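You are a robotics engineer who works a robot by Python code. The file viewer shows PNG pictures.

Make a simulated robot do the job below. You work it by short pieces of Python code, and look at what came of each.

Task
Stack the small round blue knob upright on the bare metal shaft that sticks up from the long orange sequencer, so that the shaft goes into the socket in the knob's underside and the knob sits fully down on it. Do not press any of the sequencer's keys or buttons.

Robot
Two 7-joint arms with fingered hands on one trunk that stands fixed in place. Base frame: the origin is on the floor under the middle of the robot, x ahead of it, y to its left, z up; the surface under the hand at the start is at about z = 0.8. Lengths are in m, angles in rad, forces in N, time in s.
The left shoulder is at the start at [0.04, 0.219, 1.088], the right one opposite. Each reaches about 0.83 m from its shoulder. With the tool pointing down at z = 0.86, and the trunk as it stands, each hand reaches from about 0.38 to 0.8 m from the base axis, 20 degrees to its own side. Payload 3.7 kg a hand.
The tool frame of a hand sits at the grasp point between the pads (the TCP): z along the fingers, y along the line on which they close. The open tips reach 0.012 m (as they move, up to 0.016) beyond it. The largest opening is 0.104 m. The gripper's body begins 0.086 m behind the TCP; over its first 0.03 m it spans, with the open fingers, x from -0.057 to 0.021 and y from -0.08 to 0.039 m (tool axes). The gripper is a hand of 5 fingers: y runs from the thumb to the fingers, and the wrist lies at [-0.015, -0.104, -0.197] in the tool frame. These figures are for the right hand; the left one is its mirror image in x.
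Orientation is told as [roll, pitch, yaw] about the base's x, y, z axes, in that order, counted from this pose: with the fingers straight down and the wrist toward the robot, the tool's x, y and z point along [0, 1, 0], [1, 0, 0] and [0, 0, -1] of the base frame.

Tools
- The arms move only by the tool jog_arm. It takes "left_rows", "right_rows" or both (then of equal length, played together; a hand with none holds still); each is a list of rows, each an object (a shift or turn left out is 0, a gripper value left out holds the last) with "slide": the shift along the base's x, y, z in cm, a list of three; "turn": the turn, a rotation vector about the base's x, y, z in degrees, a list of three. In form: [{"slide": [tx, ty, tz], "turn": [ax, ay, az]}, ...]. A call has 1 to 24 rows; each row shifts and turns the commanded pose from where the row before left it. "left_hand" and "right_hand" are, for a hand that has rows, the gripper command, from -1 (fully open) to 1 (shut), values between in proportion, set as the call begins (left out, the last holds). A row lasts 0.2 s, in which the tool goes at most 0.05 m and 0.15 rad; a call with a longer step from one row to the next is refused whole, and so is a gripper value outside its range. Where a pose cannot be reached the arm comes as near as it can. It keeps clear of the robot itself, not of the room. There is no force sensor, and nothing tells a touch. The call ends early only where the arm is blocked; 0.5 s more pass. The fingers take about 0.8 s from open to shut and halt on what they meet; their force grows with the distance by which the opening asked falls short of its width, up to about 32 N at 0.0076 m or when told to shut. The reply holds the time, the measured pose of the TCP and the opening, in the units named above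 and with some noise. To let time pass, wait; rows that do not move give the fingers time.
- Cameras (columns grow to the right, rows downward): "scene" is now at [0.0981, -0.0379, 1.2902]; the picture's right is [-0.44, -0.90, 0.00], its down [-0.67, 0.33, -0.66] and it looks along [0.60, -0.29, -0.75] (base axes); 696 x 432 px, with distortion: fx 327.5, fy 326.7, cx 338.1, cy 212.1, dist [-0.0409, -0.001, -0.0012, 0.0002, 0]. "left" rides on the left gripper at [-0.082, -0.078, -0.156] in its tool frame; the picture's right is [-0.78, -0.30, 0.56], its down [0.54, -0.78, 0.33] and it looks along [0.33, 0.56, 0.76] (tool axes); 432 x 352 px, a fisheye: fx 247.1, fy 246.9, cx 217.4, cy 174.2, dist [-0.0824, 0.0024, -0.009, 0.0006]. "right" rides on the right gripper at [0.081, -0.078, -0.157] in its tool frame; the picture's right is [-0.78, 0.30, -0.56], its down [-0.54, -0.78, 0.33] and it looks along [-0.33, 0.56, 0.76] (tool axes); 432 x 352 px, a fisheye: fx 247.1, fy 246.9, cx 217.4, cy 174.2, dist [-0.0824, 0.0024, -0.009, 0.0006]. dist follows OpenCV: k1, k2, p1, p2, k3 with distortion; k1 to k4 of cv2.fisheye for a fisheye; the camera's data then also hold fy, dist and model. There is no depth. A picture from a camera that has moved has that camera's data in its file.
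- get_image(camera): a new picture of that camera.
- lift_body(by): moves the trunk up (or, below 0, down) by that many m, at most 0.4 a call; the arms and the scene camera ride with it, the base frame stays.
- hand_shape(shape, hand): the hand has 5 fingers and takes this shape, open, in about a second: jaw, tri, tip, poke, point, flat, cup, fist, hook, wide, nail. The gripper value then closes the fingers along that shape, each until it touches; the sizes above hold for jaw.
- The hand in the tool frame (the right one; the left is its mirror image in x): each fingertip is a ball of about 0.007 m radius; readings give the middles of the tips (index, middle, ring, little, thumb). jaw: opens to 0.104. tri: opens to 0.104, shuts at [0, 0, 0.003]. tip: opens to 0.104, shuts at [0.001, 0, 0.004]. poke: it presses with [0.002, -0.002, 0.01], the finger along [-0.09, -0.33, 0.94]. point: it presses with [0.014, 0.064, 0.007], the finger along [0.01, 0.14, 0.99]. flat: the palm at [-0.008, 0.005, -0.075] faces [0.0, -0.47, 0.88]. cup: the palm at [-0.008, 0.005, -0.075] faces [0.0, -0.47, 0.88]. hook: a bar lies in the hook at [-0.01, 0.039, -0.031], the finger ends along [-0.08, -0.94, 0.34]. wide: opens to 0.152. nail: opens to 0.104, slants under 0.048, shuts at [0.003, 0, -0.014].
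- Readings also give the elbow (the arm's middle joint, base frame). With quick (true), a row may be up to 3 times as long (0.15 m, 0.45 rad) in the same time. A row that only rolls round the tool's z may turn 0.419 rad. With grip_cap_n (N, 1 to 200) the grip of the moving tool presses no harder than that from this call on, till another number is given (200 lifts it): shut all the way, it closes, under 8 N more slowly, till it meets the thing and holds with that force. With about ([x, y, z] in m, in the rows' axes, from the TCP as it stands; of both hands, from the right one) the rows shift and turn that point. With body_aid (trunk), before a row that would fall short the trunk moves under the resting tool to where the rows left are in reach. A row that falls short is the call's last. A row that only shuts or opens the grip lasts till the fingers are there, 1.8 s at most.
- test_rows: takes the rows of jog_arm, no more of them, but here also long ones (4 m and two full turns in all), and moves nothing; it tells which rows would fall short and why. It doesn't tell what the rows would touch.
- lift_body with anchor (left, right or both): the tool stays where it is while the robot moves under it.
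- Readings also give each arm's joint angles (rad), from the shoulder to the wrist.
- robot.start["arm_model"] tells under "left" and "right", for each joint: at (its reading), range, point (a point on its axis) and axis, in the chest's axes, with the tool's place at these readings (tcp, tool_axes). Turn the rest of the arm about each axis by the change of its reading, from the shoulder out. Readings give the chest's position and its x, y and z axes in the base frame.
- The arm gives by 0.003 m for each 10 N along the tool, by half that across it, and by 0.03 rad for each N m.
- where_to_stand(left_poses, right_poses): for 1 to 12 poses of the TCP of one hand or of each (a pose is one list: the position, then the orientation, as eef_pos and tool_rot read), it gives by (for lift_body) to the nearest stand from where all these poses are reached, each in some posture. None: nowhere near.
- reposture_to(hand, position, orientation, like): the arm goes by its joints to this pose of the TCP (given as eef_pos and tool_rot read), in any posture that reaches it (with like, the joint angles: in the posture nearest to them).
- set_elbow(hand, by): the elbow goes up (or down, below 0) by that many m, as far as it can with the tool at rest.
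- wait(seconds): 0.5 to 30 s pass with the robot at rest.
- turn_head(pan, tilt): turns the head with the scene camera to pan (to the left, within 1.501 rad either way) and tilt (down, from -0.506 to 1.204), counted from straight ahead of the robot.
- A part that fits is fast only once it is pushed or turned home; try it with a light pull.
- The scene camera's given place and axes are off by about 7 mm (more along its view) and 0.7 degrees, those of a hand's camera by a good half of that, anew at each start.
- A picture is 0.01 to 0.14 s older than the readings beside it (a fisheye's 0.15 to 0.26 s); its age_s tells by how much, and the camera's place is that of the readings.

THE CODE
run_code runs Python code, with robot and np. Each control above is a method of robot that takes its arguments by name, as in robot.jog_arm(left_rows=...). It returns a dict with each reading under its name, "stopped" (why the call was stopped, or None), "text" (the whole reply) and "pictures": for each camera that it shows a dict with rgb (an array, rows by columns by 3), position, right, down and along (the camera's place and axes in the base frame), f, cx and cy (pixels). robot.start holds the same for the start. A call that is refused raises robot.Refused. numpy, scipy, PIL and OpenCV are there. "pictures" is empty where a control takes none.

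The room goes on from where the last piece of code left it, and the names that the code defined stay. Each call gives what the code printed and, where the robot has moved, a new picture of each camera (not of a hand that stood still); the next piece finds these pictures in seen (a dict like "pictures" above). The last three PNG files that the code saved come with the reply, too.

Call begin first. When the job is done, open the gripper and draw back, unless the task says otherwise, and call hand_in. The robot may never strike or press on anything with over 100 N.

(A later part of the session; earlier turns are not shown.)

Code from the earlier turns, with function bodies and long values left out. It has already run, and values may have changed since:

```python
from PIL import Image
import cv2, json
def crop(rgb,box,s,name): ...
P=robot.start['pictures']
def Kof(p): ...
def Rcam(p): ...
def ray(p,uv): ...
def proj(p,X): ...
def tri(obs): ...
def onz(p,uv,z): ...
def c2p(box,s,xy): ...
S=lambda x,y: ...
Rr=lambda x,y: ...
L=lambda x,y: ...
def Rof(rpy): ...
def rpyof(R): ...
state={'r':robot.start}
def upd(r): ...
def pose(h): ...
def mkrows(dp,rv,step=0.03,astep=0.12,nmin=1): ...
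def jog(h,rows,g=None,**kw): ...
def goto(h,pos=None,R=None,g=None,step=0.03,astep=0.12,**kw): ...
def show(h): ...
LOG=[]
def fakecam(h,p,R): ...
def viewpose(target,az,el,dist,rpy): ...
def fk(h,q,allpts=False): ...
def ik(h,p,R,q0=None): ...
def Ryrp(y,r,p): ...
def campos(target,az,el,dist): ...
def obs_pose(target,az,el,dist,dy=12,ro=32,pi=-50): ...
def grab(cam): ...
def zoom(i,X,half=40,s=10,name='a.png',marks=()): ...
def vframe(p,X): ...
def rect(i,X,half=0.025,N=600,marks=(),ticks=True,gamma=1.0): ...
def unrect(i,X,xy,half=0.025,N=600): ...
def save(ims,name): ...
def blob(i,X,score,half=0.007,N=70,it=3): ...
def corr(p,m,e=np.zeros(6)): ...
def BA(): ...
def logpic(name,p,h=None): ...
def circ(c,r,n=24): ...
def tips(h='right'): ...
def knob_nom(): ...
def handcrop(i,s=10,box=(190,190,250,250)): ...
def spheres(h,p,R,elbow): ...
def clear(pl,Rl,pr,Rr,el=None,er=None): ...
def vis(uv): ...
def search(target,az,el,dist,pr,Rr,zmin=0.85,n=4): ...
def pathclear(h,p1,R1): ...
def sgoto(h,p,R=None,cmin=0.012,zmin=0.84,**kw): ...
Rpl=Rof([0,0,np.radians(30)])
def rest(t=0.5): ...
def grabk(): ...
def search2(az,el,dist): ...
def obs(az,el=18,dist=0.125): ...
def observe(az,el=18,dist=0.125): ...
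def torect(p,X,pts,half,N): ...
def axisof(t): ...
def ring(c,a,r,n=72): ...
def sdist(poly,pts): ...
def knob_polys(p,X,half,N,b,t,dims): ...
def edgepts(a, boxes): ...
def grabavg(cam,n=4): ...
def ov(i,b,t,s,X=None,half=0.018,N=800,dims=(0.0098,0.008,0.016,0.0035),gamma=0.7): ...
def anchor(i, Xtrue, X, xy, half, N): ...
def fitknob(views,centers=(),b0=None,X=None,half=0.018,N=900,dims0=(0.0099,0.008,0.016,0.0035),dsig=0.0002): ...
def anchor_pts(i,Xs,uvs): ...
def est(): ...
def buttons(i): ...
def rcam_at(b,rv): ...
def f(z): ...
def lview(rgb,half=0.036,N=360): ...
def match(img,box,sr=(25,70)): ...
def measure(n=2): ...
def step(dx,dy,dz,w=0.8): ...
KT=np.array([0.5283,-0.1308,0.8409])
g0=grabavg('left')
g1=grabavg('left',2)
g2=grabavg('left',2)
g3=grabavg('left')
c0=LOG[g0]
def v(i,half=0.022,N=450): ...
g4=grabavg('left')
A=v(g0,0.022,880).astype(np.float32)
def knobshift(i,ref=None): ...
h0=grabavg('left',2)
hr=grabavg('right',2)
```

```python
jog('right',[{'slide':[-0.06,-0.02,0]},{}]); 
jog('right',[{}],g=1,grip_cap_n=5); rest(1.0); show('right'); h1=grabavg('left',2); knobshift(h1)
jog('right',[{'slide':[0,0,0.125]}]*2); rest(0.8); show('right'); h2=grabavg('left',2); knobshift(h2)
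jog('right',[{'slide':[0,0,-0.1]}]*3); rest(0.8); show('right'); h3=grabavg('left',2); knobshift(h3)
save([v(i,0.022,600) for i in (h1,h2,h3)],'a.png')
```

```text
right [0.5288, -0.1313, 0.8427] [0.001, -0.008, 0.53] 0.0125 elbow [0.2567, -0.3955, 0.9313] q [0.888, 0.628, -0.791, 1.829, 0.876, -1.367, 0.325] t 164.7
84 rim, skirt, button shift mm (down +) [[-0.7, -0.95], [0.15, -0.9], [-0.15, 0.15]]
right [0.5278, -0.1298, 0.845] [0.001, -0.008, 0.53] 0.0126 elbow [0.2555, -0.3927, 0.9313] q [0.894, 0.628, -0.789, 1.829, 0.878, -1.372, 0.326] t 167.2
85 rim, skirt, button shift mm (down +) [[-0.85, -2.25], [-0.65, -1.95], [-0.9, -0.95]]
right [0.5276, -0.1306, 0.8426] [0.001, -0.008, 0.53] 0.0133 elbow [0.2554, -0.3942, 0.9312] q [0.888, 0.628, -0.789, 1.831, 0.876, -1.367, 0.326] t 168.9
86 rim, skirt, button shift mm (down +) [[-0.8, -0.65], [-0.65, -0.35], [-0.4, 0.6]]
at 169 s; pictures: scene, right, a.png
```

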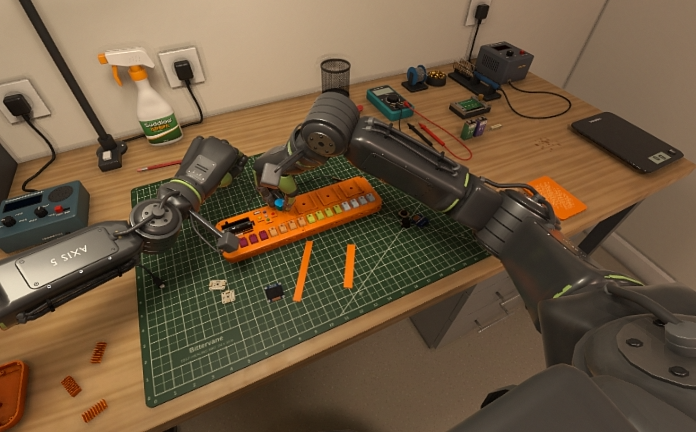

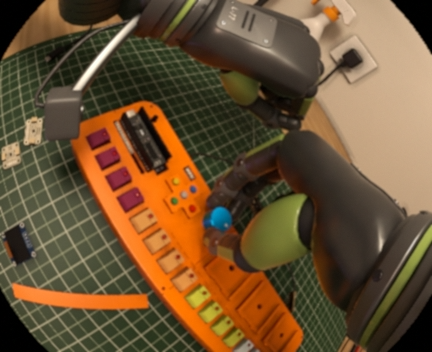

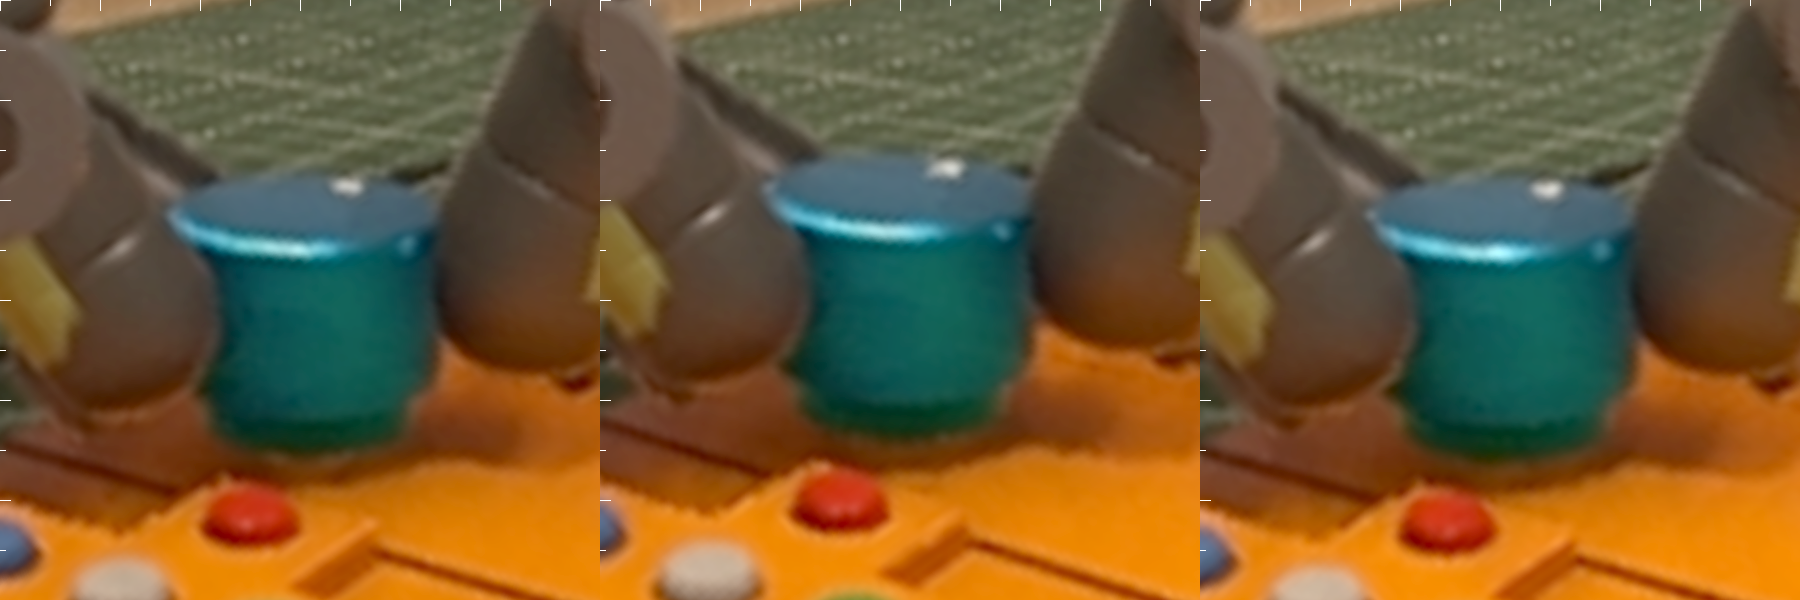

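```python
jog('right',[{}]*4,g=0.45); rest(1.0); show('right')
jog('right',mkrows([0,0,0.05],[0,0,0],0.008)); 
sgoto('right',[0.52,-0.20,0.98],Rpl,step=0.025); rest(1.0)
h4=grabavg('left'); knobshift(h4); im1=v(h4,0.022,600)
observe(160); rest(0.5); h5=grabavg('left')
sgoto('left',pose('left')[0]+[-0.01,0.04,0.09]); 
sgoto('left',[0.515,0.15,1.02],Rof([0,0,0]))
sgoto('right',[0.492,-0.291,1.05],Rof([0,0,0]))
upd(robot.hand_shape(shape='jaw',hand='right')); upd(robot.hand_shape(shape='jaw',hand='left'))
upd(robot.jog_arm(left_rows=[{}]*4,right_rows=[{}]*4,left_hand=-1,right_hand=-1)); rest(2.0); show('left'); show('right')
hs=grab('scene')
save([im1,rect(h5,KT-[0,0,0.006],0.022,600,gamma=0.7)],'a.png')
crop(LOG[hs]['rgb'],(180,150,440,290),5,'b.png')
d=np.abs(np.asarray(LOG[hs]['rgb']).astype(int)-np.asarray(P['scene']['rgb']).astype(int)).max(2)
Image.fromarray(np.clip(d*3,0,255).astype(np.uint8)).resize((1392,864)).save('c.png')
```

```text
right [0.5286, -0.1314, 0.8425] [0.001, -0.008, 0.53] 0.0293 elbow [0.2541, -0.3942, 0.9325] q [0.888, 0.628, -0.789, 1.829, 0.876, -1.367, 0.325] t 171.7
path clearance [0.036 0.852]
87 rim, skirt, button shift mm (down +) [[-1.35, -0.6], [-0.4, -0.4], [-0.7, 0.7]]
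path clearance [0.119 0.849]
path clearance [0.118 0.848]
path clearance [0.117 0.851]
path clearance [0.124 0.941]
path clearance [0.193 1.025]
left [0.5137, 0.1509, 1.0196] [0.001, -0.004, 0.002] 0.0964 elbow [0.2943, 0.4104, 1.0989] q [1.59, 0.7, -1.143, 1.881, 1.117, -1.696, 1.049] t 190.3
right [0.4926, -0.2915, 1.0542] [-0.005, 0.002, 0.004] 0.0962 elbow [0.2377, -0.4682, 1.0582] q [1.361, 0.939, -0.688, 1.876, 1.155, -1.822, 0.661] t 190.3
at 191 s; pictures: scene, right, left, a.png, b.png, c.png
```

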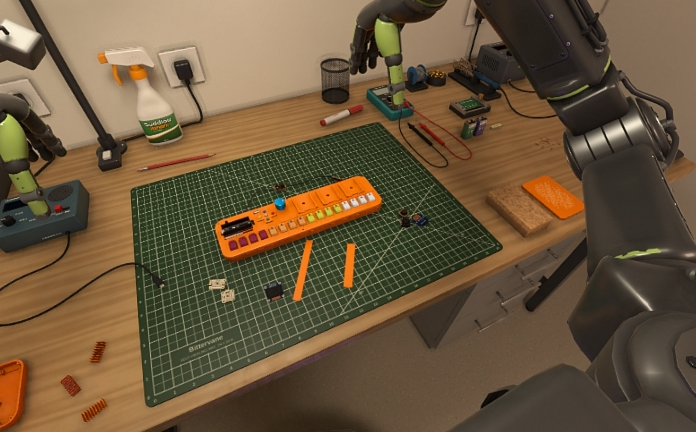

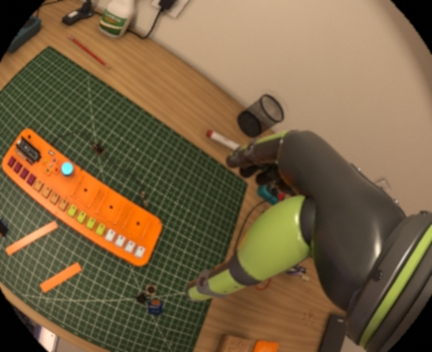

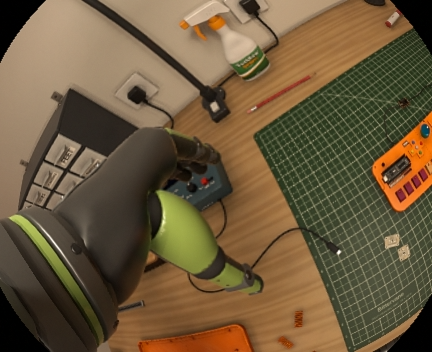

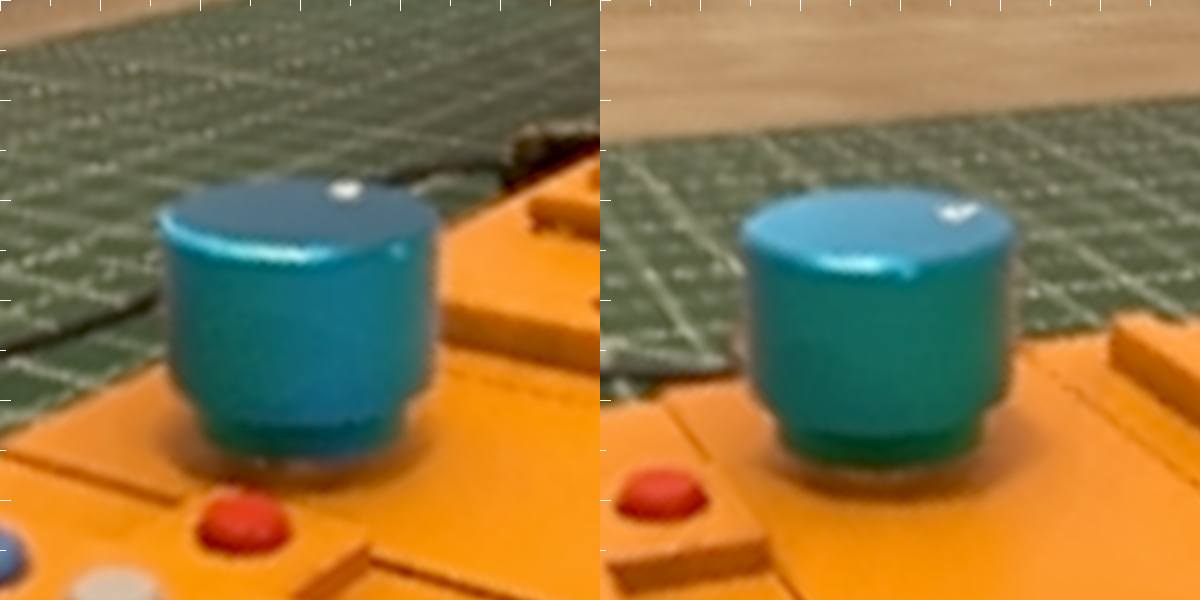

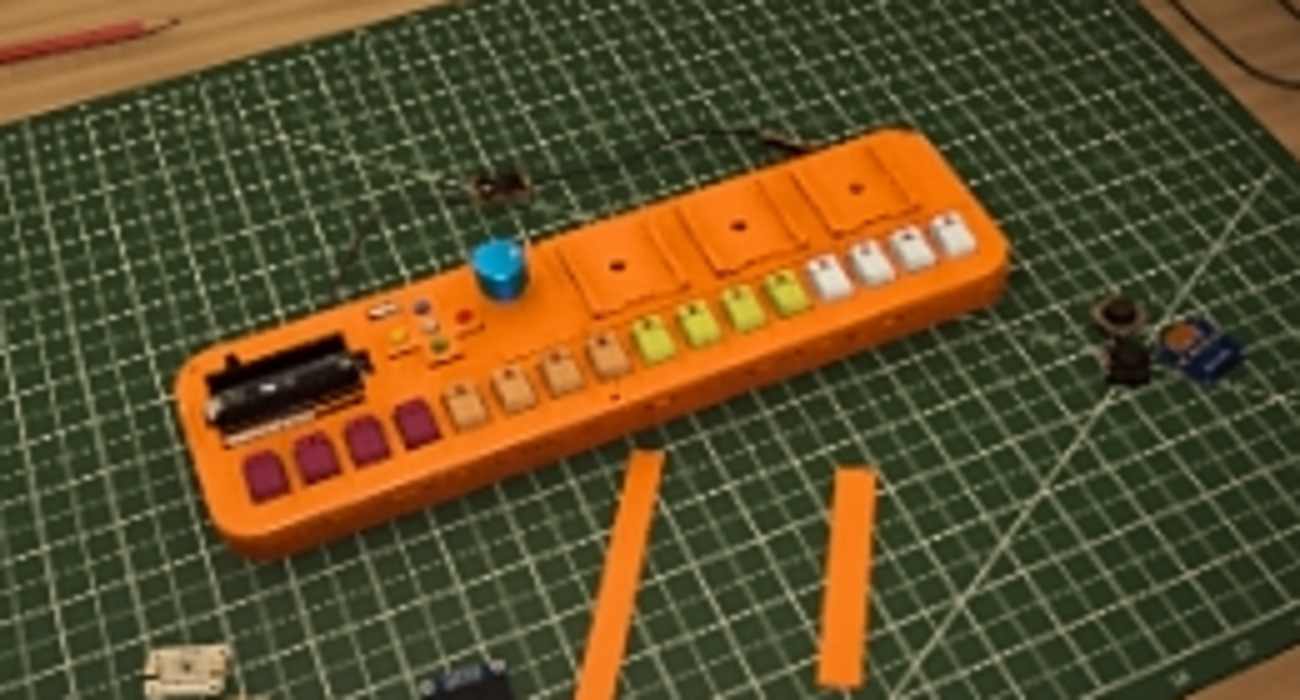

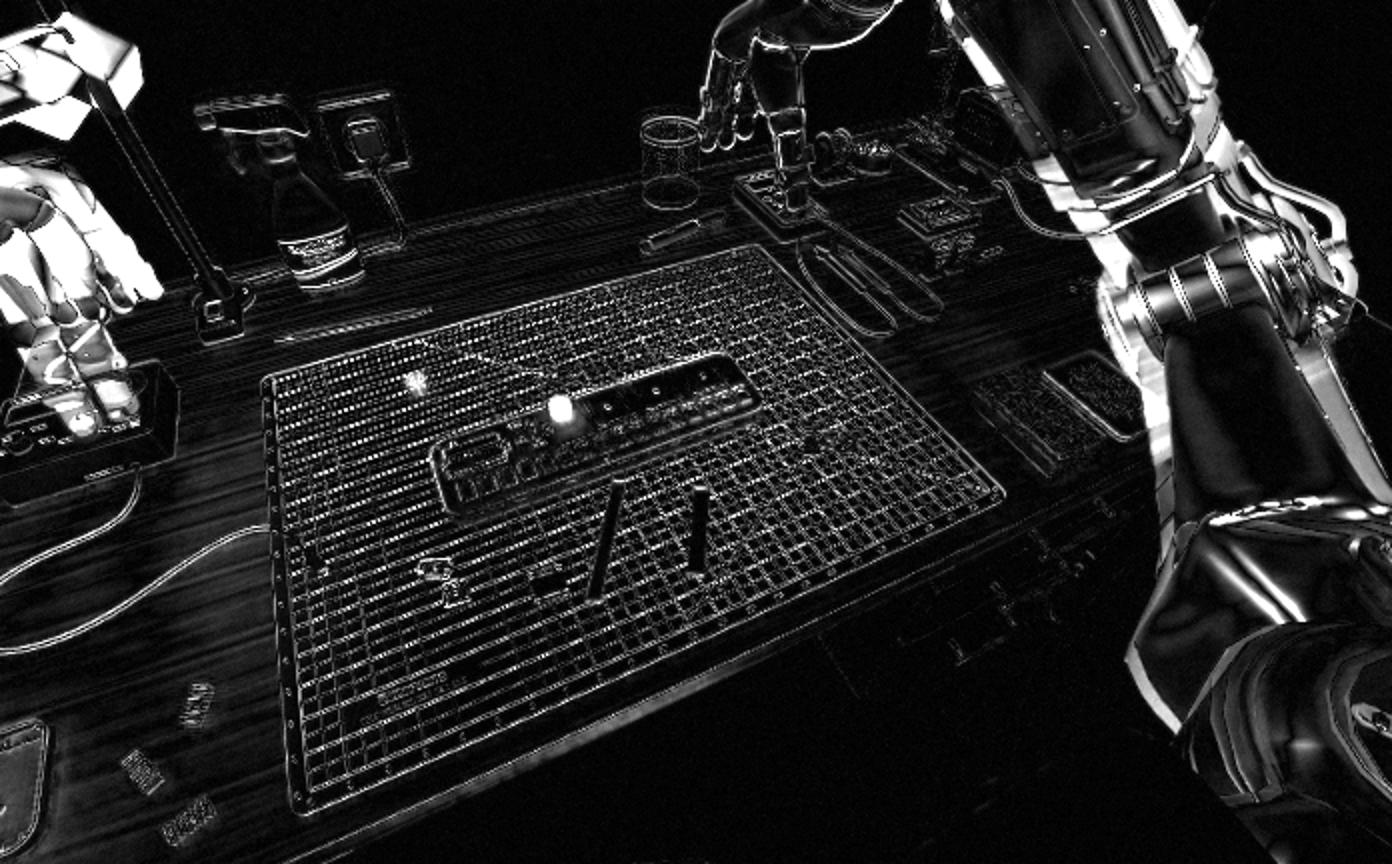

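Request:
hand_in()

```text
Handed in.
```

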